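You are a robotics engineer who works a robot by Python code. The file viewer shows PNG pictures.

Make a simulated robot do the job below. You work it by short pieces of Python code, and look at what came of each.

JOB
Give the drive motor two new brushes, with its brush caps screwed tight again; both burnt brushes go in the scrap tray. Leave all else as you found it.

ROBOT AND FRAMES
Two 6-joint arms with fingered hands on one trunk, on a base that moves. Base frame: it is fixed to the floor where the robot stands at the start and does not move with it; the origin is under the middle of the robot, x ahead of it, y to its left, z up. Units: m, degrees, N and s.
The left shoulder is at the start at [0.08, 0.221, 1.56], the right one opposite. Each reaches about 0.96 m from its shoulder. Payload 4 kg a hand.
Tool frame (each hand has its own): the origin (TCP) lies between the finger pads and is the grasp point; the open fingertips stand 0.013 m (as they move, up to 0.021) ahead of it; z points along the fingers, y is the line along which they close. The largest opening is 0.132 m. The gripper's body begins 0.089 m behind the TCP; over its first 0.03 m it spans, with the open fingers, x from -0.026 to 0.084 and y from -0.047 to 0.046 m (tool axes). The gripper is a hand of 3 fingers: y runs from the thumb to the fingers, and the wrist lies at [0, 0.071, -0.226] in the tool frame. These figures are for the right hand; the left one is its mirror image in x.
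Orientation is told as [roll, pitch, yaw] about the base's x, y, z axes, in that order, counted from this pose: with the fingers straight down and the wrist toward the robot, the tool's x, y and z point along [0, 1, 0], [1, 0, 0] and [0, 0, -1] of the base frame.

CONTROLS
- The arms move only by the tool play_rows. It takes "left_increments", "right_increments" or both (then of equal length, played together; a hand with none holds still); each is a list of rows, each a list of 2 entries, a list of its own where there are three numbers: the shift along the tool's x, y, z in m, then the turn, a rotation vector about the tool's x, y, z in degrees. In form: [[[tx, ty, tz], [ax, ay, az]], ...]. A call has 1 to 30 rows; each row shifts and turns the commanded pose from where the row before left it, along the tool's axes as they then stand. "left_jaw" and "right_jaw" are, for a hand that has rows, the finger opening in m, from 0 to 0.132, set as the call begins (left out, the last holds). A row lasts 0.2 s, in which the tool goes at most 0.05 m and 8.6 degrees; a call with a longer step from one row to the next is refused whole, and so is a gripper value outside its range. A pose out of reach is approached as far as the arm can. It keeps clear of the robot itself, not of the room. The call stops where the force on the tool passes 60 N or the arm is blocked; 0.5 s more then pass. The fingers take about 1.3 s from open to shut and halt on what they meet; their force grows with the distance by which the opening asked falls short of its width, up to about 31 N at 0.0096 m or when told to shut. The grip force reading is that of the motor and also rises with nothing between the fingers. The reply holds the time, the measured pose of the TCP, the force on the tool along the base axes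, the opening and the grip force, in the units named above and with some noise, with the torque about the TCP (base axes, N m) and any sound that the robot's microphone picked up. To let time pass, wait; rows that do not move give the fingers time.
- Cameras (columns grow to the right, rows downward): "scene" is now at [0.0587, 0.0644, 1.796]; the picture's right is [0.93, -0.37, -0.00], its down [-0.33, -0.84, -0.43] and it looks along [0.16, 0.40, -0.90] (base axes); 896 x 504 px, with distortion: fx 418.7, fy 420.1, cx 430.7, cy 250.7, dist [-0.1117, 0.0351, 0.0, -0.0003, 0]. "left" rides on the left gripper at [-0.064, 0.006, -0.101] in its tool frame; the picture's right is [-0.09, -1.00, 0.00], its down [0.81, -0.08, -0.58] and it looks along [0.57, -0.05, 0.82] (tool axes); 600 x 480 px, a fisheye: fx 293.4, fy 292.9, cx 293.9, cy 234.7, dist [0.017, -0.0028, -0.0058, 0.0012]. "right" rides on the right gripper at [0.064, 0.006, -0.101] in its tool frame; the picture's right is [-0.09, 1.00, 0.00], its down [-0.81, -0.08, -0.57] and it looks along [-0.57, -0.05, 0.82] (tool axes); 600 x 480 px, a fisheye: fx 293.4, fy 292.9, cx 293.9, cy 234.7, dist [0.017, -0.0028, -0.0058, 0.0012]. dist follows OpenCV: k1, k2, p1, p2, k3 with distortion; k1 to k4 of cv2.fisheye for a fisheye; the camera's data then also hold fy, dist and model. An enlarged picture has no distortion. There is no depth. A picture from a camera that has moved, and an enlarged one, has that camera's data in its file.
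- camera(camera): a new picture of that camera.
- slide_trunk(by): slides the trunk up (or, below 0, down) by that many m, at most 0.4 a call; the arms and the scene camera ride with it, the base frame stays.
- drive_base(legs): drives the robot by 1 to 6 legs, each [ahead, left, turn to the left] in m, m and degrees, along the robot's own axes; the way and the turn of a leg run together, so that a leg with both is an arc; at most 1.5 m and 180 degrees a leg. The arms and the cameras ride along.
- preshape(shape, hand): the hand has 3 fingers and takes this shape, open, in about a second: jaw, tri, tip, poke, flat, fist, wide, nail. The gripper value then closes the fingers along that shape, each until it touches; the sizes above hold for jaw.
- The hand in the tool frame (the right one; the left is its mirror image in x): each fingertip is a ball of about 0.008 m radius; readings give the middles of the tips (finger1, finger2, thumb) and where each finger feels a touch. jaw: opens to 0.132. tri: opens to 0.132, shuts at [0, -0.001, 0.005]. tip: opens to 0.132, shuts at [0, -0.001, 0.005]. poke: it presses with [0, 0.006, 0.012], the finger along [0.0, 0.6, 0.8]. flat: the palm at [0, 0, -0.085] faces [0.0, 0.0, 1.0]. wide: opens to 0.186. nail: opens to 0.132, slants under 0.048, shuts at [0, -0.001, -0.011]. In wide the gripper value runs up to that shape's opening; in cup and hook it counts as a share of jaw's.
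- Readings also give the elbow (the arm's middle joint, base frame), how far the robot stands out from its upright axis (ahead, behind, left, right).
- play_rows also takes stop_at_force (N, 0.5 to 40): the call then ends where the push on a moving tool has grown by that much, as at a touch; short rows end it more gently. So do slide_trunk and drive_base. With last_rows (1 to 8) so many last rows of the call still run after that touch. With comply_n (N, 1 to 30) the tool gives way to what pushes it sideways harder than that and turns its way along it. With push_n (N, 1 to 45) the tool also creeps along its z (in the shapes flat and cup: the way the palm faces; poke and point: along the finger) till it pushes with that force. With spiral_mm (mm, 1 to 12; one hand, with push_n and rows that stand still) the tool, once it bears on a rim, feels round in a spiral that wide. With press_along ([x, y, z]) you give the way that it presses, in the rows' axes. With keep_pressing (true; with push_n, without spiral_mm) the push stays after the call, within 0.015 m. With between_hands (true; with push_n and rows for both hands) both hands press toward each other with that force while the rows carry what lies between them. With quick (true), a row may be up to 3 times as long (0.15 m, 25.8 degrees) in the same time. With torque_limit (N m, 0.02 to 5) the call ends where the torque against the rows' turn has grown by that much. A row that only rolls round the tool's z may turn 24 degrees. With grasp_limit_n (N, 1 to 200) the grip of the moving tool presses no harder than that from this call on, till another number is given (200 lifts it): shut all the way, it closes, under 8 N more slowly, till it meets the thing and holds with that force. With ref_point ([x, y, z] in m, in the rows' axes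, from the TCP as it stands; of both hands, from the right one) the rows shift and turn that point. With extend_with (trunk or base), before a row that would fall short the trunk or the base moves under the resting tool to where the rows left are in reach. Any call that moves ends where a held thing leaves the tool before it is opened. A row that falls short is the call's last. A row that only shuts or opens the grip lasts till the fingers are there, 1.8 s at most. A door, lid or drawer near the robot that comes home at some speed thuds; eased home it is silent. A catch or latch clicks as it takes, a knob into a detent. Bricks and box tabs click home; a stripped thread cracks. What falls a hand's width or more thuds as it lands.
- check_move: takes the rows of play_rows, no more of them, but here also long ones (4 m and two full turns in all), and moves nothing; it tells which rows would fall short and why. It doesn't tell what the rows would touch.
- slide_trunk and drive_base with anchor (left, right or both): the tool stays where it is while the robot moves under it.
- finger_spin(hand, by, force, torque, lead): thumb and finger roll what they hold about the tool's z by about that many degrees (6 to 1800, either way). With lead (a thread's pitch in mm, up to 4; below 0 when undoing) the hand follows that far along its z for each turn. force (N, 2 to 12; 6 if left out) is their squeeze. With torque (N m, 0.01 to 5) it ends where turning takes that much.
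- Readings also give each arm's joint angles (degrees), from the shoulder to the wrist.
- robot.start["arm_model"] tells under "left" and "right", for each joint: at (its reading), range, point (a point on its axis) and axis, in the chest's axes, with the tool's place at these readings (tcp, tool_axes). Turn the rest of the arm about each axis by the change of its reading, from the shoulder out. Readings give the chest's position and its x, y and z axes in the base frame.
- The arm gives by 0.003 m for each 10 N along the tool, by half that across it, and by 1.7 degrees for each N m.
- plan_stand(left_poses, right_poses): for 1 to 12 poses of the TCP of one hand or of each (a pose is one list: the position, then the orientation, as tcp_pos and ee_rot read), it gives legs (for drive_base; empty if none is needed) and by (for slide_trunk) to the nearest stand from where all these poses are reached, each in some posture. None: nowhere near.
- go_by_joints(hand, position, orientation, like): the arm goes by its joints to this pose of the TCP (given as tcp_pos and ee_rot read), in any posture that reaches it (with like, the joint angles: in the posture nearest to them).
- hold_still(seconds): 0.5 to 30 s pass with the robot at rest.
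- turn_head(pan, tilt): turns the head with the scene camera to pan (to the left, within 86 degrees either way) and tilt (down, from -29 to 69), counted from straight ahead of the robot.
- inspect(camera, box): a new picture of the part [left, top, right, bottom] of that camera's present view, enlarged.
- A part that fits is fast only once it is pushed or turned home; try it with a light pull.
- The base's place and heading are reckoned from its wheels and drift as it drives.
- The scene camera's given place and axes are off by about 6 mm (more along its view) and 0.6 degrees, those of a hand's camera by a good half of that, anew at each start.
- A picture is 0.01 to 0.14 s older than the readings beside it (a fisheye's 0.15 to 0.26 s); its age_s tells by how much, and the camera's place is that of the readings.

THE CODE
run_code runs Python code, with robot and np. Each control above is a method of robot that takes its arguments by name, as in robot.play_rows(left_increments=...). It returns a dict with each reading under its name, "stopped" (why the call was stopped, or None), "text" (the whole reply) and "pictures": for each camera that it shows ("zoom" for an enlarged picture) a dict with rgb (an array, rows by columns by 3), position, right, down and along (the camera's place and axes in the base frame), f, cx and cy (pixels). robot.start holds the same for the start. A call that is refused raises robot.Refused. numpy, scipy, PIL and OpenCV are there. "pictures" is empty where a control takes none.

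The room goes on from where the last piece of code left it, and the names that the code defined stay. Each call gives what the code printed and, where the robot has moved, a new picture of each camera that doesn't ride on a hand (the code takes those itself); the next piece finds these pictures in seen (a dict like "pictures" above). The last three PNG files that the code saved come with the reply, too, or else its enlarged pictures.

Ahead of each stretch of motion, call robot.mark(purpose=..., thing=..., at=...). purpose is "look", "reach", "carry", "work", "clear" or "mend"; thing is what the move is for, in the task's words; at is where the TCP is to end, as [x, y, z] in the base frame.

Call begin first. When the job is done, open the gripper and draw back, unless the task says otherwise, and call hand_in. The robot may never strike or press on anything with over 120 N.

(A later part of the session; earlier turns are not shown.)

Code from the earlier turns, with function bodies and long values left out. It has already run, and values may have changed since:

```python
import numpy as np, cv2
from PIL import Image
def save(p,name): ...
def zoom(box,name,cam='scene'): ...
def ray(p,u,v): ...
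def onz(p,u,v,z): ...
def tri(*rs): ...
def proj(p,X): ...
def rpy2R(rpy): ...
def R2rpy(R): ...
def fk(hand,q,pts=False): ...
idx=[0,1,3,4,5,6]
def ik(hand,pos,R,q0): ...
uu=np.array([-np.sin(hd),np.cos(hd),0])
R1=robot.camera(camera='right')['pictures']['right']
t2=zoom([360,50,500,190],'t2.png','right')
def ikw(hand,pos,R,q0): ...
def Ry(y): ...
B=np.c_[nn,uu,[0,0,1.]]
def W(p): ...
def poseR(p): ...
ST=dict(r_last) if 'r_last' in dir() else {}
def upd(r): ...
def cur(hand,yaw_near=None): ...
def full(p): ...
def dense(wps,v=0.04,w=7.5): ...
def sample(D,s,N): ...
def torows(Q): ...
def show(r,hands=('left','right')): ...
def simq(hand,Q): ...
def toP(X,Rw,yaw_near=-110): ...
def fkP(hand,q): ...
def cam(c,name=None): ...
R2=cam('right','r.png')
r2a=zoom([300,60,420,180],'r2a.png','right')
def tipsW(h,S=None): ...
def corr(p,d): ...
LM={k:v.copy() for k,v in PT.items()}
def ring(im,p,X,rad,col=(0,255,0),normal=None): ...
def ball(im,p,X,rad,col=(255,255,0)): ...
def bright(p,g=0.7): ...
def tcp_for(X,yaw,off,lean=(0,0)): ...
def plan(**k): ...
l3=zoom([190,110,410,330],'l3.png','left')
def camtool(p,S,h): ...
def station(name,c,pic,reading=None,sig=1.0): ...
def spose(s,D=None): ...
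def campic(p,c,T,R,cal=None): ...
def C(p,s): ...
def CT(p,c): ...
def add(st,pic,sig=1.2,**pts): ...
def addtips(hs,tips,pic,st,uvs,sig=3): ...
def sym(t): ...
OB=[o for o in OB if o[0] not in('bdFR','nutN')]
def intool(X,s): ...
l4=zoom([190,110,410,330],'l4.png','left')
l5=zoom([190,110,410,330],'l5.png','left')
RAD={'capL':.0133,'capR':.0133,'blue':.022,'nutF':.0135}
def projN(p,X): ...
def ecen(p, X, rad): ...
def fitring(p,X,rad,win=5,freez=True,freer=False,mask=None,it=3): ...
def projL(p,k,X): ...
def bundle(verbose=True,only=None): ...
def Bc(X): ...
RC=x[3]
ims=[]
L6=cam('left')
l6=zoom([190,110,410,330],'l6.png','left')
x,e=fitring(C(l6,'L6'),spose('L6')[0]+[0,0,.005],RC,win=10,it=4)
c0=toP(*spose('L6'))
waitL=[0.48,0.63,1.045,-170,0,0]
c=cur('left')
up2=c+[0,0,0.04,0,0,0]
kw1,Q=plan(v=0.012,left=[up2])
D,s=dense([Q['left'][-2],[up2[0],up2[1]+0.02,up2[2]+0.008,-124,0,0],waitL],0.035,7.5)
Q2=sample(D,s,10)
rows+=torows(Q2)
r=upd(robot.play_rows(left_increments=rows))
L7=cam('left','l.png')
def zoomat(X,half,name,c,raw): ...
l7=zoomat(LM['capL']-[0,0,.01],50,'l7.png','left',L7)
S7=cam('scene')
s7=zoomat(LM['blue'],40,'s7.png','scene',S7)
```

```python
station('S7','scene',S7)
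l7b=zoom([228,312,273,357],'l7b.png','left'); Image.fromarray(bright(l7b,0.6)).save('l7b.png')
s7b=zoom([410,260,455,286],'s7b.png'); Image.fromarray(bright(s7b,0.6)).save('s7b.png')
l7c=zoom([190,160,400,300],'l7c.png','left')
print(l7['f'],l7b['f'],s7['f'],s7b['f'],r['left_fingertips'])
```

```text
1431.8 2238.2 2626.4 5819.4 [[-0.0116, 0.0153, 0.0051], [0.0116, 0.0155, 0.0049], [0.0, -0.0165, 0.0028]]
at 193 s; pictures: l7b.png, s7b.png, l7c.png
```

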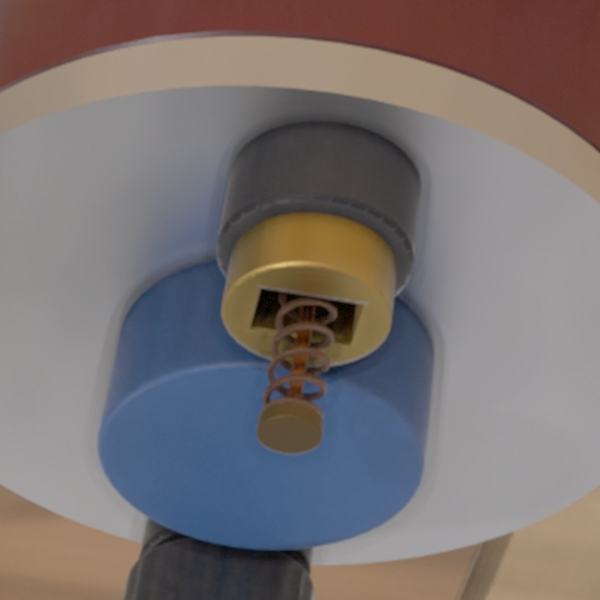

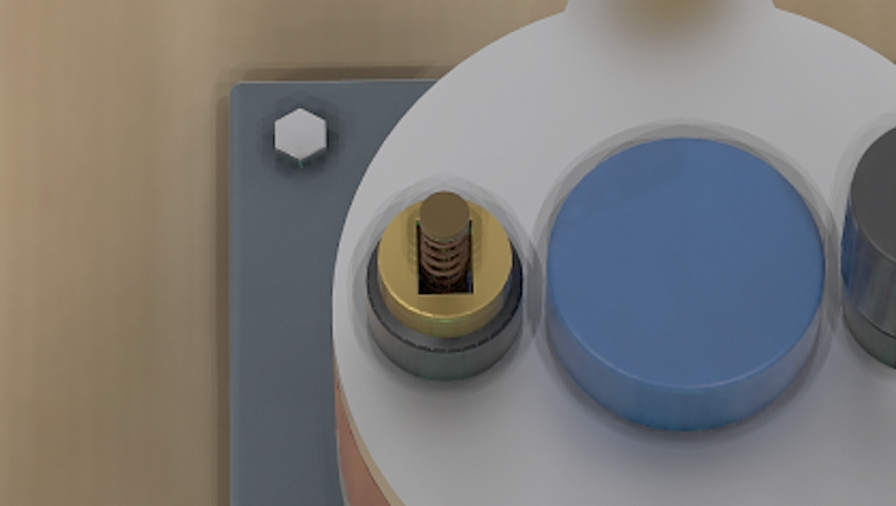

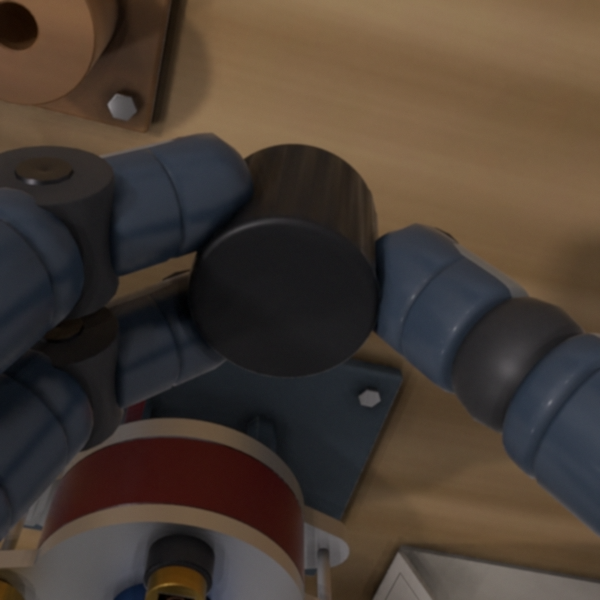

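```python
add('S7',s7,nutF=(455,108),capR=(576,245),blue=(463,276),scFL=(288.5,216.5),scFR=(603,211),bdFL=(882,242.5),oldL=(354,254))
add('S7',s7b,2,scFL=(300.5,133),oldL=(444.5,214.5),holdL=(445,259),slNL=(418.5,294),slNR=(473,293),slFL=(416,221),slFR=(470,220.5))
add('L7',l7,capR=(259,526),oldL=(320,309),blue=(302,326))
add('L7',l7b,2,oldL=(290,428),holdL=(307,315),slNL=(260,288),slFL=(364,303),slNR=(251,327),slFR=(351,344))
add('L7',l7c,scFL=(369.5,398))
RAD['holdL']=.0107
bundle(only=['L7','S7','oldL','holdL','slNL','slNR','slFL','slFR','capL','capR','blue'])
x,e=fitring(C(l7b,'L7'),LM['oldL'],.004,freez=False,freer=True); print('old top',Bc(x),x[3],e)
x,e=fitring(C(s7b,'S7'),LM['oldL'],.004,freez=False,freer=True); print('old top',Bc(x),x[3],e)
x,e=fitring(C(r2a,'R2'),LM['br2'],.004,freez=False,freer=True); print('new top',Bc(x),x[3],e)
x,e=fitring(C(s7b,'S7'),LM['holdL'],.0107,freez=False,freer=True); print('hold',Bc(x),x[3],e)
```

```text
cost 48.827953436189894 125
scene [-0.4042 -4.2161 -7.612 ] [ 0.1372 -0.2097  0.1301] +- [3.0735 2.7014 2.6685]
left [-0.3925 -1.074   3.8447] [-0.1953 -0.1776  0.0401] +- [0.4162 0.3828 0.6361]
right [4.751  2.7548 4.6501] [0.1101 0.1621 0.3541] +- [0.4497 0.4206 0.771 ]
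L7 [-0.1294  0.6354 -0.2923] [0.081  0.0023 0.0077]
S7 [ 0.0316 -0.0223  0.0238] [ 0.0166 -0.0086 -0.006 ]
blue [0.487  0.4046 0.972 ] [0.4775 0.5366 0.7918]
capL [0.4869 0.4425 0.9945] [0.4174 0.4859 0.766 ]
capR [0.4873 0.3664 0.9948] [0.4588 0.5509 0.7363]
holdL [0.4866 0.4424 0.9754] [0.5001 0.5897 0.7916]
oldL [0.4866 0.4425 0.9907] [0.4653 0.5689 0.7366]
slFL [0.493  0.447  0.9755] [0.5049 0.5865 0.7925]
slFR [0.493  0.4384 0.9756] [0.5049 0.5846 0.7894]
slNL [0.4802 0.4467 0.9756] [0.4955 0.5958 0.7934]
slNR [0.4804 0.4381 0.9753] [0.4965 0.5934 0.7911]
old top [0.4866 0.4414 0.9907] 0.0038299179297463302 0.2845685354925883
old top [0.4864 0.4426 0.9907] 0.004346086629282404 0.5758722011220738
new top [0.4187 0.1338 0.922 ] 0.0037904920603771416 0.22184348923733352
hold [0.4867 0.4426 0.9754] 0.010542526287804034 0.24474487456632432
at 193 s; pictures: none, as the robot has not moved
```

```python
def onx(p,u,v,x):
    o,d=ray(p,u,v); return o+d*(x-o[0])/d[0]
pl=CT(l7c,'left'); PL=CT(L7,'left')
print('DIP',onx(pl,45,172,-0.021),'PIP',onx(PL,130,235,-0.022),'thumb IP',onx(pl,515,365,0),'thumb MP',onx(PL,463,287,-0.012))
pr=CT(R2,'right'); print('DIP',onx(pr,397,170,0.021),'PIP',onx(pr,470,218,0.022),'thIP',onx(pr,190,237,0),'thMP',onx(pr,105,277,.012))
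x,e=fitring(pl,np.array([0,0.001,-0.0065]),RC,win=10,it=4); print('cap in tool',x,e)
r2d=zoom([350,78,400,128],'r2d.png','right'); Image.fromarray(bright(r2d,0.6)).save('r2d.png')
l7d=zoom([180,345,225,400],'l7d.png','left'); Image.fromarray(bright(l7d,0.6)).save('l7d.png')
s7d=zoom([525,298,580,329],'s7d.png'); Image.fromarray(bright(s7d,0.6)).save('s7d.png')
```

```text
DIP [-0.021   0.0318 -0.0135] PIP [-0.022   0.0428 -0.0449] thumb IP [ 0.     -0.0283 -0.0163] thumb MP [-0.012  -0.0471 -0.0451]
DIP [ 0.021   0.0408 -0.0129] PIP [ 0.022   0.0499 -0.0453] thIP [ 0.     -0.035  -0.0106] thMP [ 0.012  -0.0492 -0.0456]
cap in tool [-0.0012  0.0026 -0.0076  0.0133] 0.3985531461591246
at 193 s; pictures: r2d.png, l7d.png, s7d.png
```

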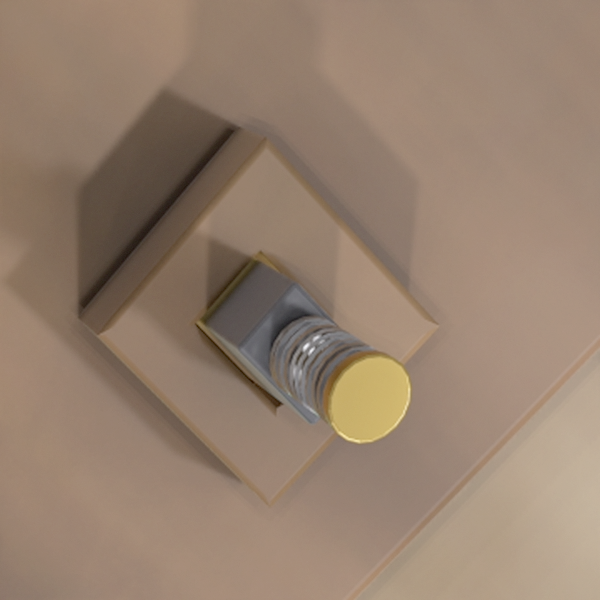

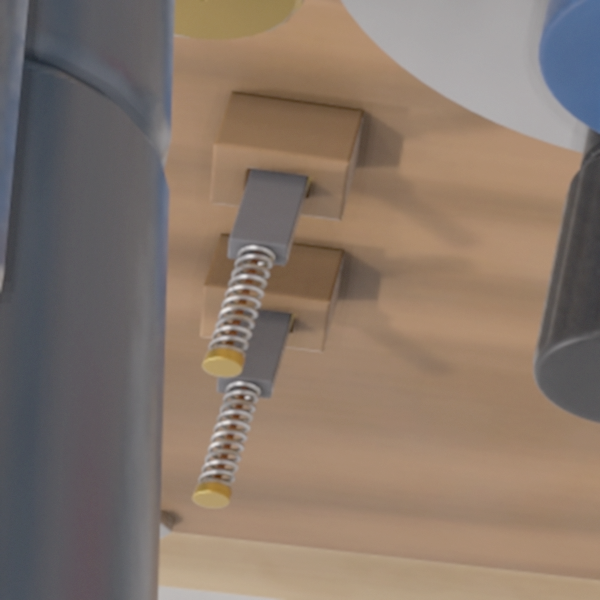

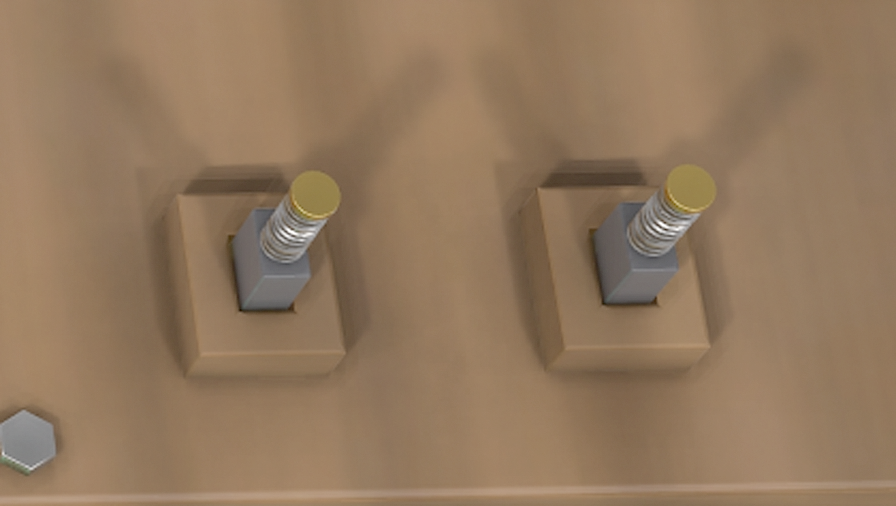

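```python
add('S7',s7d,2,br1=(315.5,194),br2=(692,187),k1FL=(178,195),k1NL=(200,355),k1NR=(345,351),k2FL=(539,187),k2NL=(565,349),k2NR=(710,346),bdNL=(28,438),
    c1FL=(251,210),c1NL=(258,281),c1NR=(310,279),c2FL=(618,204),c2NL=(627,270),c2NR=(679,268))
add('L7',l7d,2,br1=(222,367),br2=(211,499),k1NL=(214,143),k1FL=(350,160),k1NR=(212,202),k1FR=(341,218),c1NL=(228,234),c1FL=(289,243),c1NR=(227,259),c2FL=(273,378),c2NR=(218,392))
add('R2',r2d,2,br2=(370,398),k2FL=(100,333),k2NL=(270,503),k2NR=(439,324),c2FL=(246,338),c2FR=(294,287),c2NL=(313,421))
OB=[o for o in OB if o[0] not in('k1FR','c2FR')]
bundle(only=[k for k in set(o[0] for o in OB) if k[0] in 'kc' or k[:2]=='br'])
```

```text
cost 98.30078933934892 151
scene [-1.7839 -4.8072 -8.8941] [ 0.105  -0.1296  0.1336] +- [2.9587 2.626  2.5788]
left [-0.4014 -1.0871  3.9146] [-0.197  -0.1761  0.0296] +- [0.399  0.3741 0.6345]
right [4.7779 2.6895 4.9404] [0.0898 0.1542 0.3933] +- [0.4387 0.4054 0.7547]
br1 [0.4183 0.1932 0.9221] [0.7154 0.8273 1.0464]
br2 [0.4189 0.1331 0.9217] [0.7782 0.9412 1.0898]
c1FL [0.4243 0.1972 0.898 ] [0.7604 0.8664 1.1257]
c1NL [0.412  0.1978 0.8982] [0.762  0.8709 1.1274]
c1NR [0.4122 0.1894 0.8989] [0.7731 0.8898 1.1406]
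c2FL [0.4248 0.1358 0.897 ] [0.798  0.9571 1.1978]
c2NL [0.4134 0.1365 0.8972] [0.8086 0.9665 1.2793]
c2NR [0.4133 0.1288 0.8984] [0.8664 1.048  1.2568]
capL [0.487  0.4425 0.9944] [0.4119 0.479  0.7433]
capR [0.4874 0.3663 0.9946] [0.4493 0.5366 0.6941]
k1FL [0.4324 0.205  0.8832] [0.7641 0.857  1.145 ]
k1NL [0.4044 0.205  0.8837] [0.7695 0.8686 1.1508]
k1NR [0.4049 0.181  0.8835] [0.8023 0.9244 1.193 ]
k2FL [0.433  0.1446 0.8833] [0.7984 0.9352 1.375 ]
k2NL [0.4052 0.1444 0.8824] [0.8144 0.9655 1.3288]
k2NR [0.4053 0.1206 0.8827] [0.8482 1.0474 1.3748]
res br2 R2 [ 1.0673 -4.2432]
res c2FL S7 [2.2732 0.485 ]
res br2 R2 [-0.0618  3.2983]
at 193 s; pictures: none, as the robot has not moved
```

```python
station('R7','right',r2d,ST['right_tcp_pos'])
OB=[(o[0],o[1],'R7')+o[3:] if o[1] is r2d else o for o in OB]
bundle(only=['br1','br2','oldL','R7'])
OFFB=[0.0058,0.0,0.0012]   # head of the burnt brush in the tool frame
gO=tcp_for(LM['oldL'],-110,OFFB); print(gO)
hov=gO+[0,0,0.022,0,0,0]
robot.mark(purpose='reach',thing='left burnt brush',at=W(gO).tolist())
kw,Q=plan(v=0.035,right=[[0.478,0.34,1.052,-122],[hov[0],hov[1]-0.015,1.036,-111],hov])
print(robot.check_move(**kw)['text'][:200])
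r=upd(robot.play_rows(right_jaw=0.018,**kw)); show(r,['right']); print(r['right_fingertips'])
R8=cam('right','r.png'); station('R8','right',R8,ST['right_tcp_pos']); r8=zoom([200,110,400,310],'r8.png','right')
L8=cam('left'); station('L8','left',L8,ST['left_tcp_pos']); l8=zoom([190,290,330,430],'l8.png','left')
```

```text
R7 picture-reading [ 2.3135 -0.3854 -0.4342]
cost 60.927764531240925 151
scene [-0.6662 -4.2793 -8.1041] [ 0.1386 -0.1926  0.1446] +- [2.9686 2.6068 2.4123]
left [-0.4527 -1.0828  3.9093] [-0.1964 -0.1518  0.0333] +- [0.3915 0.3736 0.6304]
right [4.7158 2.753  4.625 ] [0.1039 0.1816 0.3597] +- [0.4327 0.4067 0.7591]
R7 [-0.2853  0.0951  0.1392] [ 0.0105  0.0259 -0.0037]
br1 [0.4183 0.1936 0.9224] [0.632  0.7113 1.0241]
br2 [0.4189 0.1335 0.922 ] [0.6754 0.8007 1.0641]
oldL [0.4867 0.4425 0.9907] [0.4446 0.5392 0.7   ]
res c2FL S7 [1.7952 0.6033]
[   0.4812    0.4445    0.9919 -110.        0.        0.    ]
every row is in reach
right fingertips at the last pose, as now bent (base frame): [[0.346, 0.535, 1.009], [0.322, 0.537, 1.009], [0.338, 0.589, 1.01]]
t 196.2 stopped: None
right [   0.4806    0.444     1.0157 -109.9998    0.1537   -0.1624] F [0.1, -0.3, 0.1] M [0.01, 0.0, -0.03] open 0.016 grip 0.1 [-22.6, 4.4, 0.0, 101.0, 29.1, -77.7, 132.8]
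  > left_touch: [[-0.0083, 0.0117, 0.0039], [0.0087, 0.0117, 0.0044], [-0.0001, -0.0117, 0.0024]]
  > right joints allow a turn about the tool's z of: [30.0, -60.0]
[[0.0124, 0.0175, 0.0062], [-0.0117, 0.0173, 0.0059], [-0.0007, -0.0184, 0.0038]]
R8 picture-reading [ 1.0713  0.9805 -1.9903]
L8 picture-reading [-0.5597  0.1258 -1.4489]
at 196 s; pictures: scene, r.png, r8.png, l8.png
```

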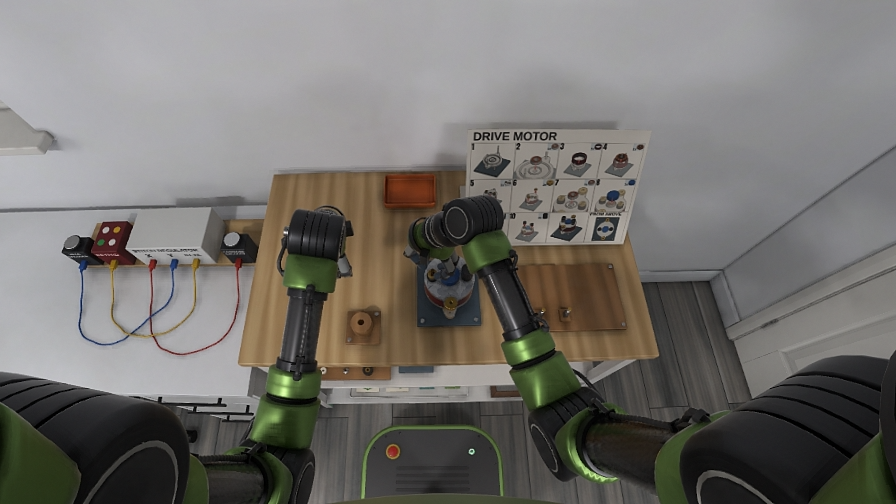

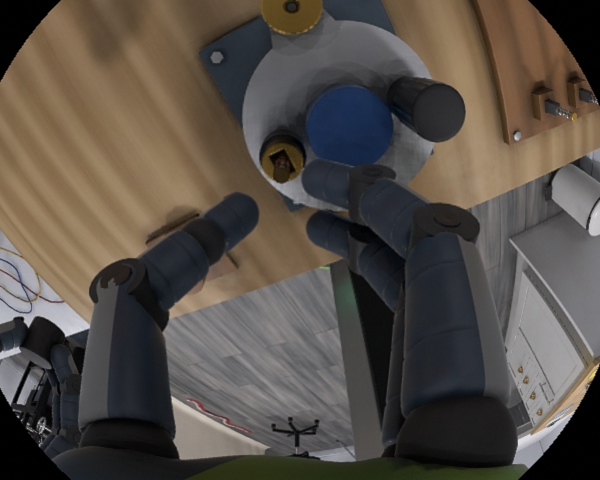

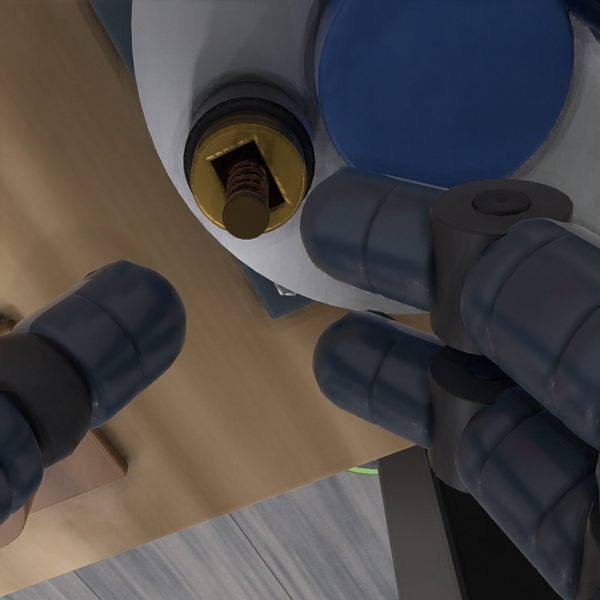

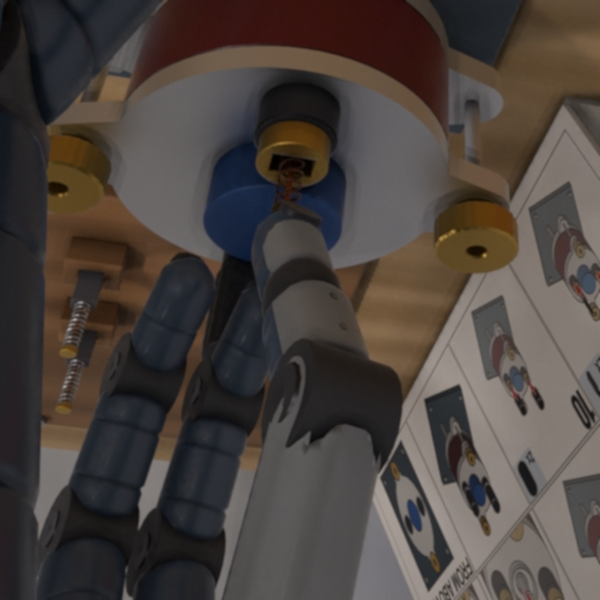

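```python
r8b=zoom([190,0,480,200],'r8b.png','right')
add('R8',r8,oldL=(245.5,216),holdL=(247.5,178),slFL=(206,158),slFR=(254,137),slNR=(287,202))
addtips('R8',sym(ST['right_fingertips']),r8,'R8',[(358,222),(363,360),(128,318)])
add('R8',R8,0.7,scFL=(217,57.5),bdNL=(517,135.5))
add('L8',l8,nutF=(476,250),holdL=(292,163),br1=(68,353),br2=(63,409))
bundle(only=['R8','L8','oldL','holdL'])
print('old in tool',intool(LM['oldL'],'R8'),toP(*spose('R8')))
x,e=fitring(C(r8b,'R8'),LM['capR'],RC,freez=False); print(Bc(x),Bc(LM['capR']))
im=bright(r8); p=CT(r8,'right')
for X,rr in zip(sym(ST['right_fingertips']),(.008,.008,.009)): ball(im,p,np.array(X),rr)
p=C(r8,'R8'); ring(im,p,LM['oldL'],.0038); ring(im,p,LM['holdL'],.0106); ring(im,p,LM['blue'],.022)
Image.fromarray(im).save('o.png')
```

```text
cost 82.85711928898648 179
scene [-0.2403 -4.5803 -8.6249] [ 0.1225 -0.2164  0.1362] +- [2.61   2.4828 2.2103]
left [-0.4446 -0.9792  3.8799] [-0.1473 -0.147  -0.016 ] +- [0.367  0.3501 0.5976]
right [4.5566 2.8434 4.3097] [0.1537 0.2274 0.3262] +- [0.343  0.339  0.6443]
L8 [ 0.0106  0.0405 -0.0818] [0.0284 0.0501 0.0499]
R8 [-0.4685  0.2284  0.1213] [-0.0289 -0.0103 -0.006 ]
holdL [0.4869 0.4424 0.975 ] [0.3708 0.4315 0.5899]
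oldL [0.4868 0.4425 0.9905] [0.3664 0.425  0.5744]
res c2FL S7 [1.7926 0.5785]
old in tool [ 0.0062 -0.0001  0.0243] [   0.4809    0.4447    1.0148 -110.0312    0.1314   -0.1538]
[0.4873 0.3659 0.9945] [0.4876 0.3662 0.9945]
at 196 s; pictures: r8b.png, o.png
```

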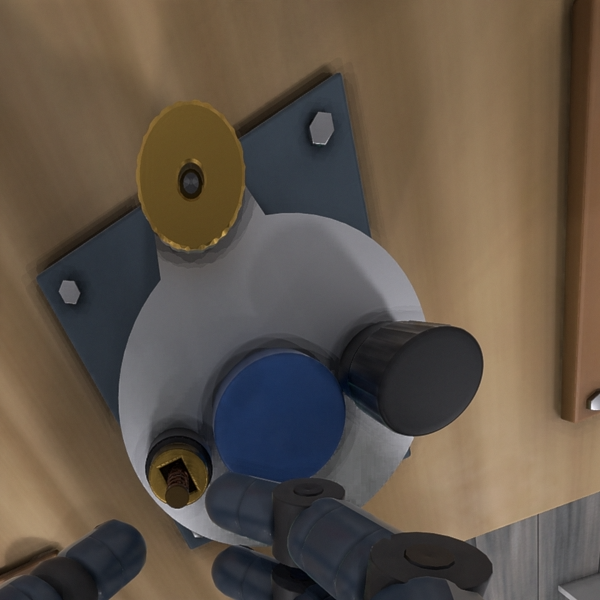

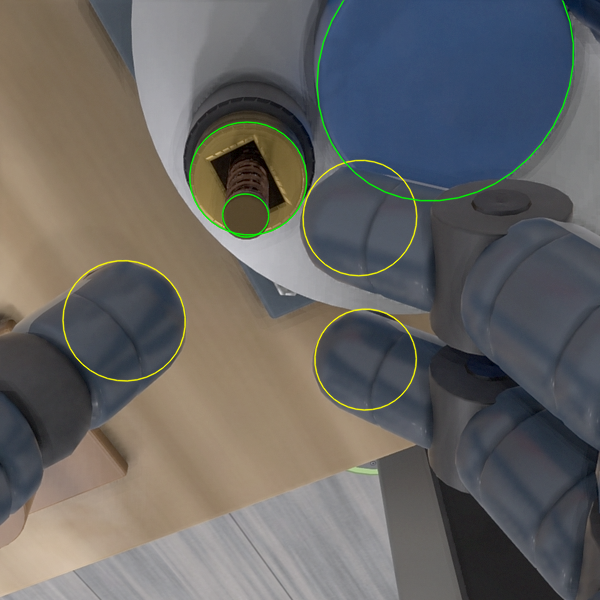

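```python
Z3=[0,0,0]
def line(d,n,rot=(0,0,0)):
    k=np.arange(n)+.5; w=np.sin(np.pi*k/n) if n>2 else np.ones(n); w/=w.sum()
    return [[(np.array(d,float)*a).tolist(),(np.array(rot,float)*a).tolist()] for a in w]
STILL=[[Z3,Z3]]
r=upd(robot.play_rows(right_increments=line([0.0003,0,0.023],4))); show(r,['right'])
r=upd(robot.play_rows(right_increments=STILL,right_jaw=0.001,grasp_limit_n=5)); show(r,['right']); print(r['right_fingertips'])
R9=cam('right'); r9=zoom([230,150,350,270],'r9.png','right')
```

```text
t 197.4 stopped: None
right [   0.4808    0.4439    0.9907 -109.8998    0.154    -0.1621] F [0.0, -0.4, 0.4] M [0.0, 0.03, -0.01] open 0.016 grip 0.0 [-22.5, 4.0, 0.0, 97.4, 29.6, -74.3, 130.8]
  > left_touch: [[-0.0088, 0.0117, 0.0043], [0.0088, 0.0123, 0.0041], [0.0002, -0.0116, 0.0028]]
  > right joints allow a turn about the tool's z of: [30.0, -70.0]
t 198.7 stopped: None
right [   0.4809    0.4439    0.9906 -109.9998    0.1537   -0.1624] F [-0.2, 0.0, 0.3] M [-0.01, 0.01, -0.01] open 0.0014 grip 5.3 [-22.5, 4.0, 0.0, 97.4, 29.6, -74.3, 130.8]
  > left_touch: [[-0.0084, 0.0119, 0.0039], [0.0088, 0.0123, 0.0043], [0.0008, -0.0119, 0.0026]]
  > right_touch: [[0.0086, 0.0028, 0.0049], -, [0.0041, -0.0036, 0.0034]]
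  > right joints allow a turn about the tool's z of: [30.0, -70.0]
[[0.012, 0.0082, 0.0045], [-0.012, 0.0035, 0.0038], [0.0007, -0.0089, 0.0031]]
at 199 s; pictures: scene, r9.png
```

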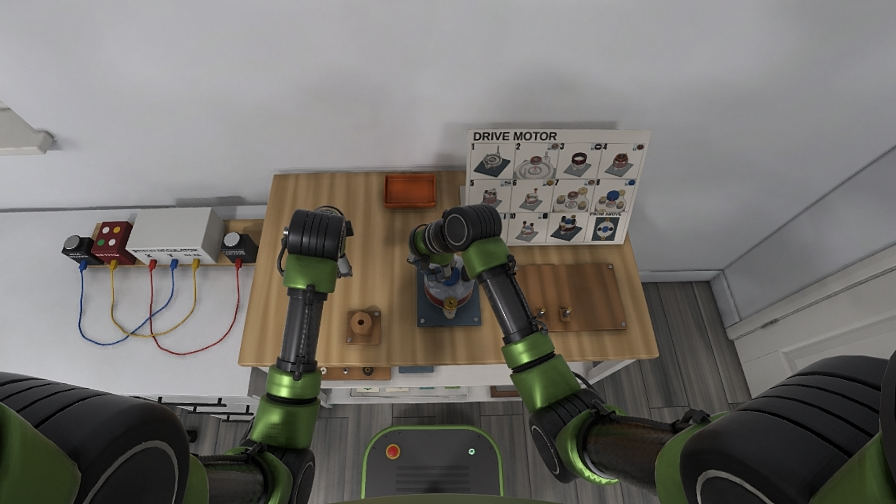

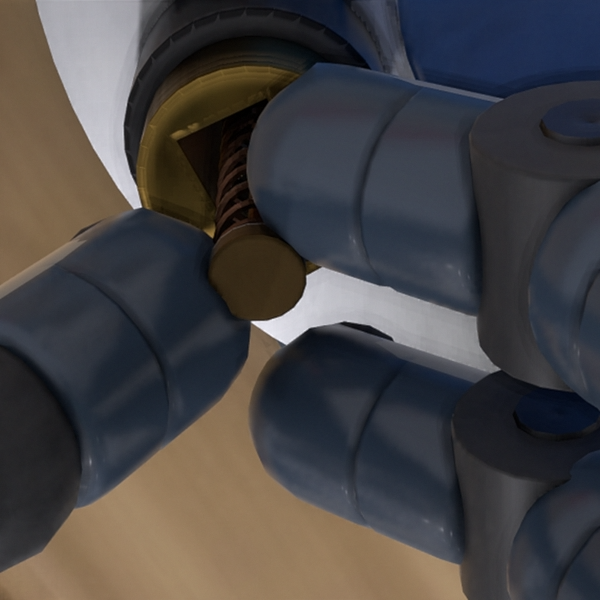

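```python
S9=cam('scene'); station('S9','scene',S9)
s9=zoom([365,165,455,216],'s9.png')
def ikP(hand,p,q0,dz=0):
    ch=np.array(ST['chest position'])+[0,0,dz]; ca=np.array(ST['chest axes']).T; q0=np.array(q0,float); q0[3]=max(q0[3],30)
    return ik(hand,ca.T@(W(p)-ch),ca.T@poseR(p),q0)
q0=ST['right_joint angles']
for dz in (0,-0.03,-0.05):
    print('trunk',dz)
    for p in ([0.76,0.475,0.915,-100,35,0],[0.76,0.475,0.915,-90,40,10],[0.76,0.475,0.915,-80,45,15],[0.75,0.465,0.915,-80,45,15],[0.4183,0.1936,0.899,-90],[0.4183,0.1936,0.925,-90],[0.4189,0.1335,0.899,-90],[0.4189,0.1335,0.925,-90],[0.487,0.366,1.04,-90],[0.487,0.366,1.0,-90]):
        q,e=ikP('right',p,q0,dz); print('  ',p,np.round(q[idx]),round(e,4))
```

```text
trunk 0
   [0.76, 0.475, 0.915, -100, 35, 0] [-19.  45.  12.  79. -26.  40.] 0.0175
   [0.76, 0.475, 0.915, -90, 40, 10] [-16.  43.  12.  87. -37.  22.] 0.0211
   [0.76, 0.475, 0.915, -80, 45, 15] [-15.  42.  12.  87. -42.  11.] 0.0251
   [0.75, 0.465, 0.915, -80, 45, 15] [-14.  42.  12.  87. -43.  10.] 0.0165
   [0.4183, 0.1936, 0.899, -90] [ 16.  -3.  90.  38. -98.  75.] 0.0
   [0.4183, 0.1936, 0.925, -90] [  16.   -4.   95.   39. -101.   78.] 0.0
   [0.4189, 0.1335, 0.899, -90] [  25.    0.   87.   37. -103.   68.] 0.0
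   [0.4189, 0.1335, 0.925, -90] [  25.   -0.   92.   37. -107.   71.] 0.0
   [0.487, 0.366, 1.04, -90] [-11.   7. 102.  40. -98. 110.] 0.0
   [0.487, 0.366, 1.0, -90] [-11.   6.  97.  39. -93. 106.] 0.0
trunk -0.03
   [0.76, 0.475, 0.915, -100, 35, 0] [-19.  44.  17.  69. -27.  51.] 0.0
   [0.76, 0.475, 0.915, -90, 40, 10] [-16.  45.  12.  85. -38.  26.] 0.0023
   [0.76, 0.475, 0.915, -80, 45, 15] [-14.  44.  12.  85. -43.  14.] 0.0061
   [0.75, 0.465, 0.915, -80, 45, 15] [-13.  39.  22.  80. -45.  20.] 0.0
   [0.4183, 0.1936, 0.899, -90] [  16.   -4.   96.   39. -102.   79.] 0.0
   [0.4183, 0.1936, 0.925, -90] [  16.   -4.  100.   40. -105.   81.] 0.0
   [0.4189, 0.1335, 0.899, -90] [  25.   -1.   92.   37. -107.   71.] 0.0
   [0.4189, 0.1335, 0.925, -90] [  25.   -1.   97.   38. -111.   74.] 0.0
   [0.487, 0.366, 1.04, -90] [ -11.    8.  106.   40. -102.  113.] 0.0
   [0.487, 0.366, 1.0, -90] [-11.   6. 101.  39. -97. 109.] 0.0
trunk -0.05
   [0.76, 0.475, 0.915, -100, 35, 0] [-19.  38.  34.  54. -32.  69.] 0.0
   [0.76, 0.475, 0.915, -90, 40, 10] [-16.  37.  31.  71. -40.  43.] 0.0
   [0.76, 0.475, 0.915, -80, 45, 15] [-14.  38.  27.  76. -45.  26.] 0.0
   [0.75, 0.465, 0.915, -80, 45, 15] [-13.  33.  36.  72. -47.  32.] 0.0
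   [0.4183, 0.1936, 0.899, -90] [  16.   -4.   99.   39. -104.   81.] 0.0
   [0.4183, 0.1936, 0.925, -90] [  16.   -4.  104.   40. -108.   84.] 0.0
   [0.4189, 0.1335, 0.899, -90] [  25.   -1.   96.   38. -110.   74.] 0.0
   [0.4189, 0.1335, 0.925, -90] [  25.   -1.  100.   39. -113.   76.] 0.0
   [0.487, 0.366, 1.04, -90] [ -11.    9.  108.   41. -104.  115.] 0.0
   [0.487, 0.366, 1.0, -90] [ -11.    7.  104.   40. -100.  111.] 0.0
at 199 s; pictures: s9.png
```

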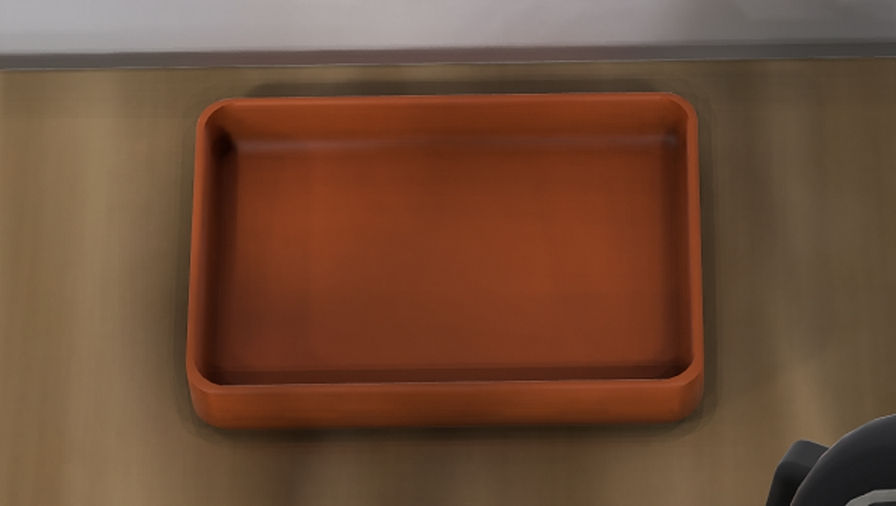

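```python
ps=C(s9,'S9'); pt=C(t2,'R1')
for a,b in (((192,385),(104,192)),((203,103),(397,161)),((699,380),(85,563))):
    X,e=tri(ray(ps,*a),ray(pt,*b)); print(Bc(X),e)
for uv in ((200,380),(692,375),(690,100),(207,105)): print(Bc(onz(ps,*uv,0.883)))
print('bottom',Bc(onz(ps,450,425,0.864)),Bc(onz(ps,450,390,0.883)))
print('wall',Bc(onz(ps,450,63,0.864)))
P9=C(S9,'S9'); PR=C(R1,'R1')
print('sheet low L',Bc(onz(P9,464,246,0.864)), 'top L',[Bc(o+d*(0.365-o@uu)/(d@uu)) for o,d in [ray(PR,380,455)]],Bc(onz(P9,468,129,1.1)))
print('base', Bc(onz(PR,425,217,0.866)),Bc(onz(PR,294,231,0.866)))
trayP=[0.762,0.482,0.915,-100,35,0]
c=cur('right')
kw,Q=plan(v=0.04,right=[c+[0,0,0.05,0,0,0],[0.56,0.47,1.045,-105,10,0],[0.70,0.482,0.99,-100,30,0],trayP])
print(robot.check_move(**kw)['text'])
```

```text
[0.7306 0.5695 0.8874] [0.0014, 0.0014]
[0.8241 0.5691 0.89  ] [0.0003, 0.0003]
[0.7378 0.4314 0.879 ] [0.0007, 0.0007]
[0.736  0.5668 0.883 ]
[0.736  0.4337 0.883 ]
[0.8292 0.4329 0.883 ]
[0.8292 0.5687 0.883 ]
bottom [0.7333 0.5    0.864 ] [0.7319 0.4991 0.883 ]
wall [0.8585 0.5017 0.864 ]
sheet low L [0.6144 0.3599 0.864 ] top L [array([0.6716, 0.365 , 1.1564])] [0.7897 0.3574 1.1   ]
base [0.8005 0.3654 0.866 ] [0.6128 0.3613 0.866 ]
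right hand would fall short: row 12, 13 (row 12: the arm is stretched; short by 0.013 m and 0.0 degrees; the last pose is in reach with the trunk moved by -0.15 m; with extend_with the robot looks for a place from which the rows are in reach)
right fingertips at the last pose, as now bent (base frame): [[0.608, 0.673, 0.917], [0.588, 0.675, 0.905], [0.595, 0.688, 0.913]]
at 199 s; pictures: scene
```

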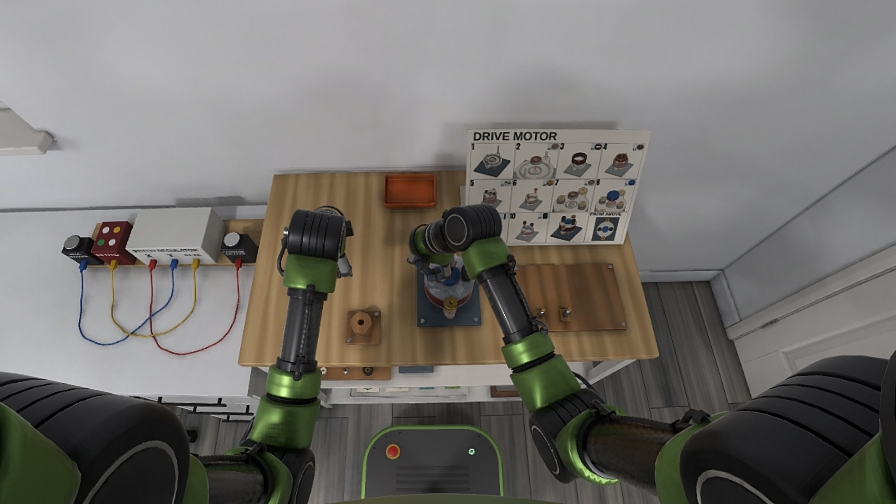

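```python
robot.mark(purpose='carry',thing='left burnt brush',at=W(trayP).tolist())
r=upd(robot.play_rows(right_increments=line([0,0,-0.048],7))); show(r,['right']); print(r['right_fingertips'])
R10=cam('right'); station('R10','right',R10,ST['right_tcp_pos']); r10=zoom([220,90,370,260],'r10.png','right')
L10=cam('left'); station('L10','left',L10,ST['left_tcp_pos']); l10=zoom([200,300,310,410],'l10.png','left')
```

```text
t 200.7 stopped: None
right [   0.4826    0.4435    1.039  -109.8998    0.154    -0.1621] F [0.1, -0.3, 0.2] M [0.0, -0.04, -0.02] open 0.0002 grip 5.0 [-22.4, 5.3, 0.0, 104.1, 28.8, -81.3, 134.5]
  > left_touch: [[-0.0088, 0.0112, 0.004], [0.0078, 0.0118, 0.0045], [-0.0003, -0.0119, 0.0026]]
  > right_touch: [[0.0079, 0.004, 0.0055], -, [0.0033, -0.0027, 0.0045]]
  > right joints allow a turn about the tool's z of: [30.0, -60.0]
[[0.0121, 0.0084, 0.0068], [-0.0114, 0.003, 0.0033], [0.0007, -0.0089, 0.0031]]
R10 picture-reading [ 1.4481  0.4635 -0.9494]
L10 picture-reading [-0.5587  0.1246 -1.448 ]
at 201 s; pictures: scene, r10.png, l10.png
```

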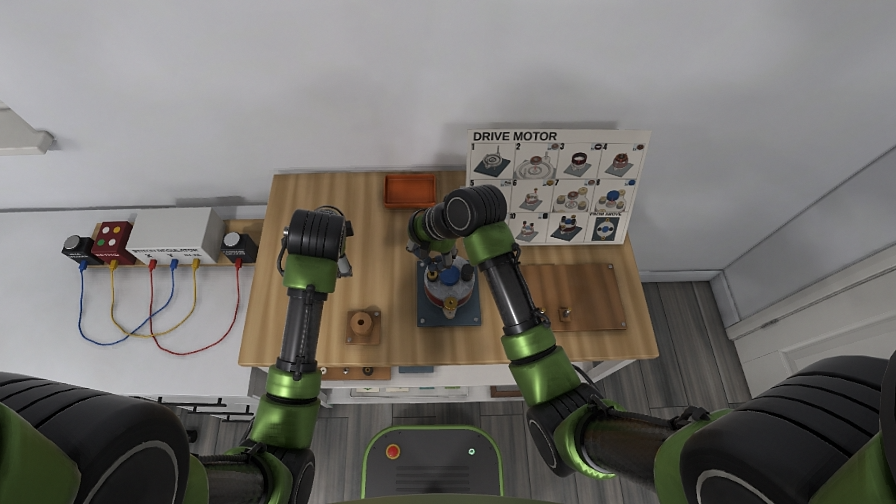

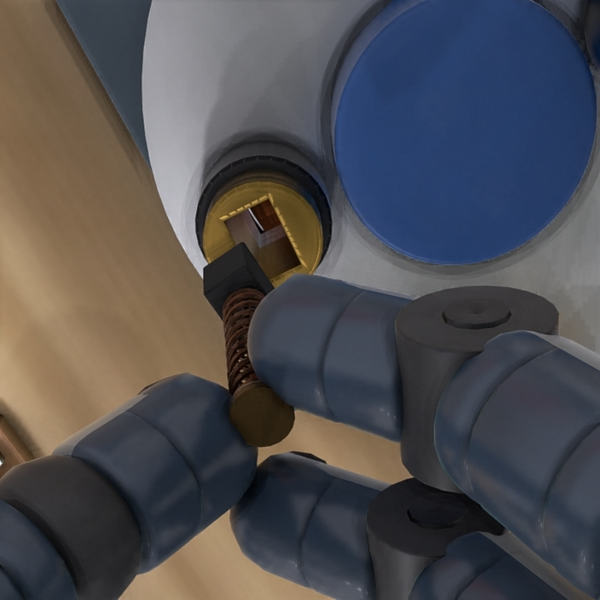

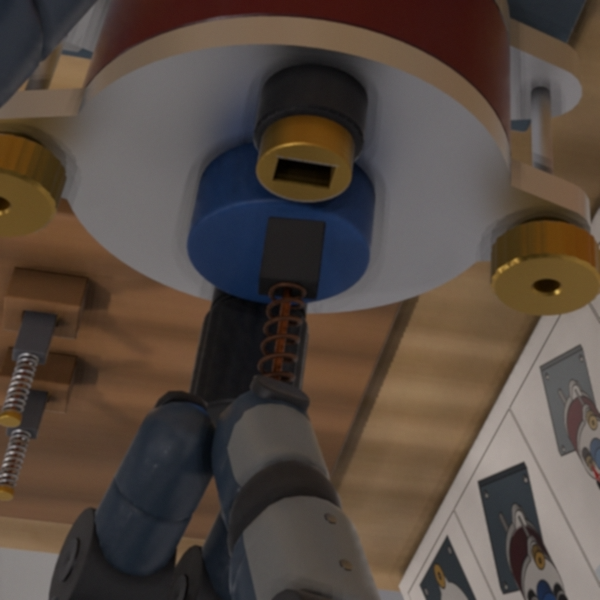

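```python
overT=[0.765,0.478,0.96,-100,35,0]
kw,Q=plan(v=0.04,right=[[0.56,0.465,1.045,-106,10,0],[0.69,0.476,1.005,-101,29,0],overT])
t=robot.check_move(**kw)['text']; print(t)
if t.startswith('every'):
    r=upd(robot.play_rows(**kw)); show(r,['right'])
    if r['stopped'] is None:
        r=upd(robot.slide_trunk(by=-0.047)); show(r); print(r['trunk travel left (down, up)'])
    R11=cam('right','r.png'); s11=zoom([365,150,475,216],'s11.png')
```

```text
every row is in reach
right fingertips at the last pose, as now bent (base frame): [[0.611, 0.669, 0.961], [0.59, 0.672, 0.949], [0.597, 0.685, 0.958]]
t 204.3 stopped: None
right [   0.7657    0.4776    0.9598 -100.2023   34.9245   -0.0215] F [-1.0, -0.6, 0.5] M [0.01, -0.03, -0.03] open 0.0 grip 3.3 [-19.0, 38.8, 0.0, 31.7, 55.7, -31.5, 66.6]
  > left_touch: [[-0.0079, 0.0109, 0.0041], [0.0082, 0.0115, 0.0045], [0.0006, -0.0119, 0.0028]]
  > right_touch: [[0.0073, 0.0027, 0.0053], -, [0.0028, -0.0025, 0.0056]]
  > right joints allow a turn about the tool's z of: [40.0, -20.0]
t 205.6 stopped: None
left [   0.4815    0.6276    0.9994 -170.0003    0.3128   -0.0464] F [1.2, -0.3, 0.5] M [0.02, -0.04, -0.03] open 0.0211 grip 31.3 [-8.5, -6.0, 0.0, 117.6, -12.8, -73.3, -161.5]
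right [   0.7631    0.4776    0.913  -100.2023   34.9245   -0.0215] F [-0.1, -0.3, -1.0] M [0.01, -0.02, 0.03] open 0.0 grip 3.0 [-19.0, 38.6, 0.0, 32.0, 55.5, -31.7, 66.9]
  > left_touch: [[-0.008, 0.0111, 0.0033], [0.0083, 0.0119, 0.0036], [-0.0003, -0.0126, 0.0034]]
  > right_touch: [[0.0073, 0.0026, 0.005], -, [0.0023, -0.0022, 0.0046]]
[-0.764, 0.076]
at 206 s; pictures: scene, r.png, s11.png
```

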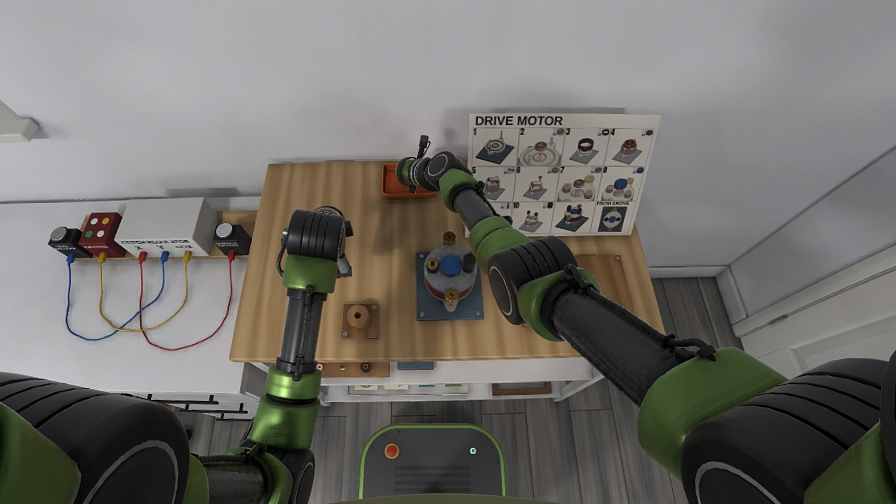

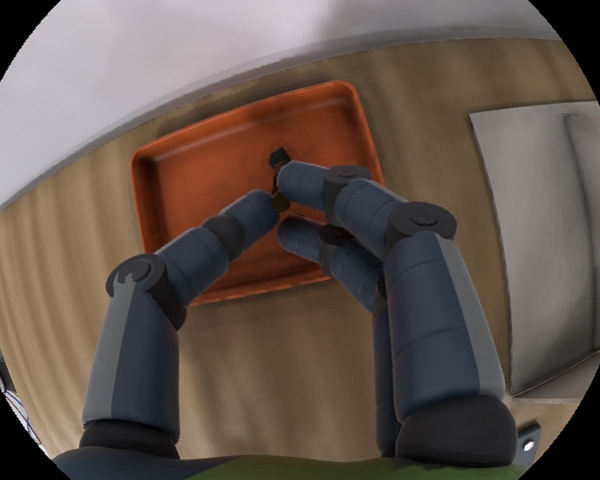

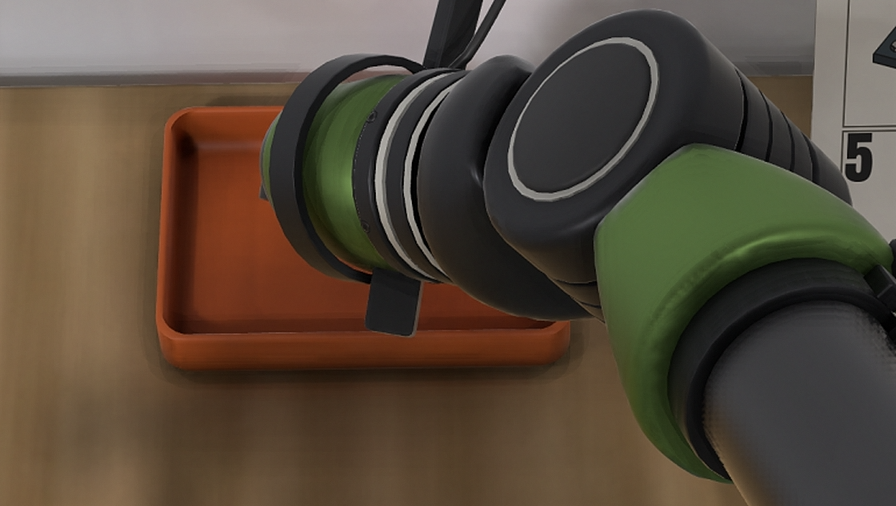

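```python
robot.mark(purpose='clear',thing='left burnt brush',at=ST['right_tcp_pos'])
r=upd(robot.play_rows(right_increments=STILL,right_jaw=0.022)); show(r,['right'])
R12=cam('right','r.png')
cB=LM['br1'].copy(); cB[2]=0.898
def graspC(name):
    X=LM[name].copy(); X[2]=0.898     # centre of the carbon's top face
    return tcp_for(X,-90,[0,0.0,0.0],(0,-4))
g1=graspC('br1'); print(g1)
h1=g1+[0,0,0.042,0,0,0]
WP=[[0.70,0.47,0.99,-100,27,0],[0.57,0.41,1.04,-105,11,0],[0.46,0.27,1.015,-102,1,-2],[0.422,0.20,0.965,-93,0,-4],h1]
kw,Q=plan(v=0.042,right=WP)
for o in simq('right',Q['right'])[::2]: print(o)
print(robot.check_move(**kw)['text'])
```

```text
t 206.8 stopped: None
right [   0.7633    0.4777    0.9128 -100.2023   34.9245   -0.0215] F [0.0, 0.2, 0.8] M [0.0, 0.01, -0.03] open 0.021 grip 0.0 [-19.0, 38.6, 0.0, 32.0, 55.5, -31.6, 66.8]
  > left_touch: [[-0.0083, 0.0109, 0.0042], [0.0077, 0.0122, 0.0037], [-0.0004, -0.0127, 0.003]]
  > right joints allow a turn about the tool's z of: [40.0, -20.0]
[  0.4185   0.1933   0.898  -90.       0.      -4.    ]
([0.763, 0.478, 0.913, -100.202, 34.924, -0.022], [-19, 41, 27, 59, -30, 63], 0.0)
([0.746, 0.477, 0.941, -100.068, 32.742, -0.012], [-19, 33, 47, 43, -39, 83], 0.0)
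([0.688, 0.467, 0.997, -100.143, 25.534, 0.0], [-20, 24, 74, 32, -59, 103], 0.0)
([0.619, 0.44, 1.03, -103.354, 16.656, 0.0], [-18, 18, 92, 30, -74, 116], 0.0)
([0.552, 0.395, 1.039, -104.928, 9.08, -0.065], [-14, 11, 104, 32, -86, 122], 0.0)
([0.5, 0.332, 1.03, -103.888, 3.787, -0.878], [-7, 5, 111, 36, -95, 119], 0.0)
([0.456, 0.264, 1.013, -101.698, 0.875, -2.133], [3, -1, 115, 38, -103, 111], 0.0)
([0.424, 0.203, 0.971, -93.851, 0.01, -3.97], [12, -4, 111, 38, -109, 94], 0.0)
([0.418, 0.193, 0.94, -90.0, 0.0, -4.0], [13, -4, 107, 37, -108, 86], 0.0)
every row is in reach
right fingertips at the last pose, as now bent (base frame): [[0.366, 0.288, 0.936], [0.343, 0.281, 0.937], [0.343, 0.322, 0.935]]
at 207 s; pictures: scene, r.png
```

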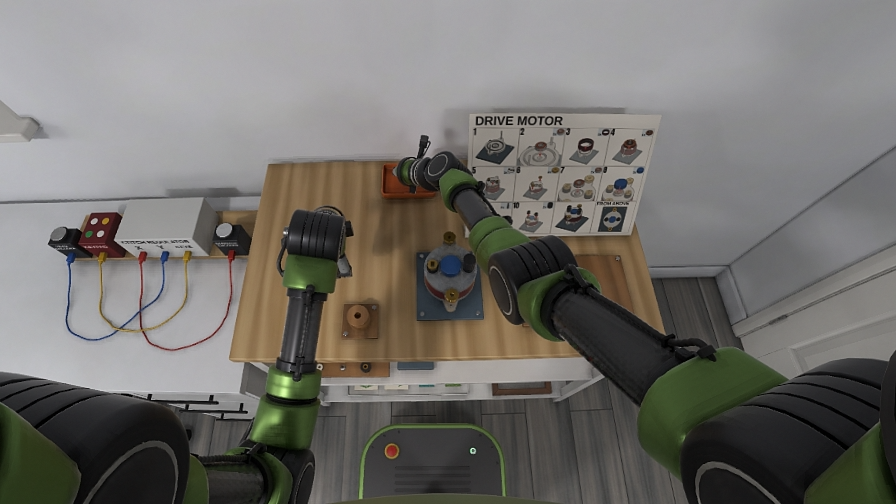

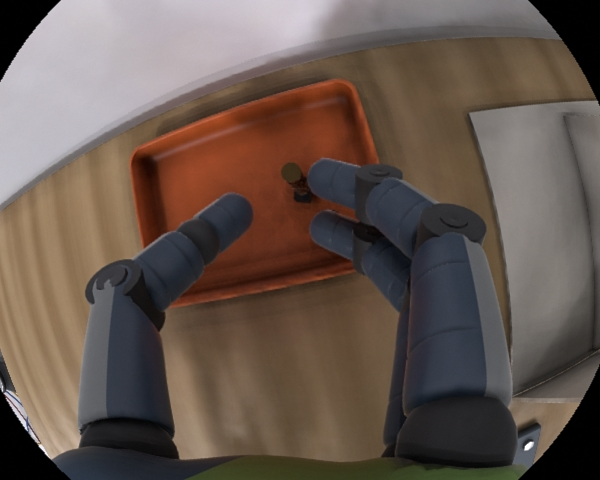

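```python
R12=cam('right'); r12=zoom([220,110,380,270],'r12.png','right')
```

```text
at 207 s; pictures: r12.png
```

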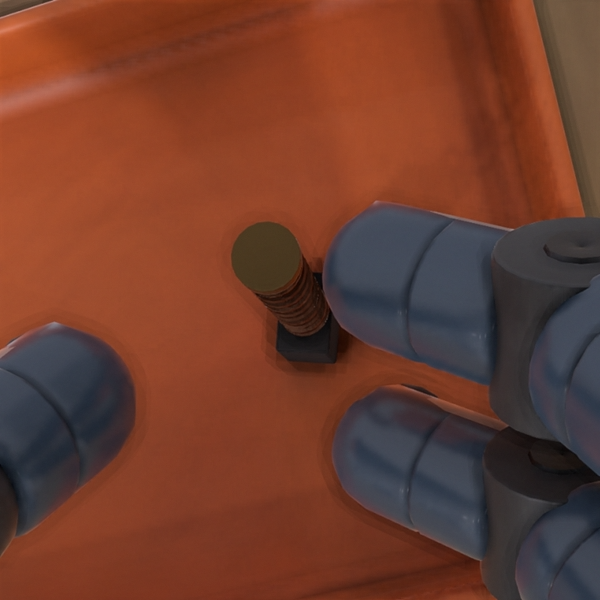

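```python
robot.mark(purpose='reach',thing='first new brush',at=W(g1).tolist())
r=upd(robot.play_rows(**kw)); show(r,['right']); print(r['right_fingertips'])
R13=cam('right','r.png'); station('R13','right',R13,ST['right_tcp_pos']); r13=zoom([220,110,370,260],'r13.png','right')
S13=cam('scene'); station('S13','scene',S13); s13=zoom([500,280,600,336],'s13.png')
```

```text
t 211.6 stopped: None
right [  0.4184   0.1909   0.9415 -89.8073  -0.1855  -4.2007] F [-0.5, 0.9, 0.5] M [0.0, 0.0, -0.01] open 0.0204 grip 0.1 [13.9, -4.4, 0.0, 107.0, 36.7, -108.9, 85.7]
  > left_touch: [[-0.0084, 0.0104, 0.0033], [0.0091, 0.012, 0.0033], [-0.0001, -0.0118, 0.0022]]
  > right joints allow a turn about the tool's z of: [80.0, -10.0]
[[0.0121, 0.0185, 0.0059], [-0.0121, 0.0188, 0.0055], [-0.0004, -0.0196, 0.0038]]
R13 picture-reading [ 1.6533  1.0895 -0.2438]
at 212 s; pictures: scene, r.png, r13.png, s13.png
```

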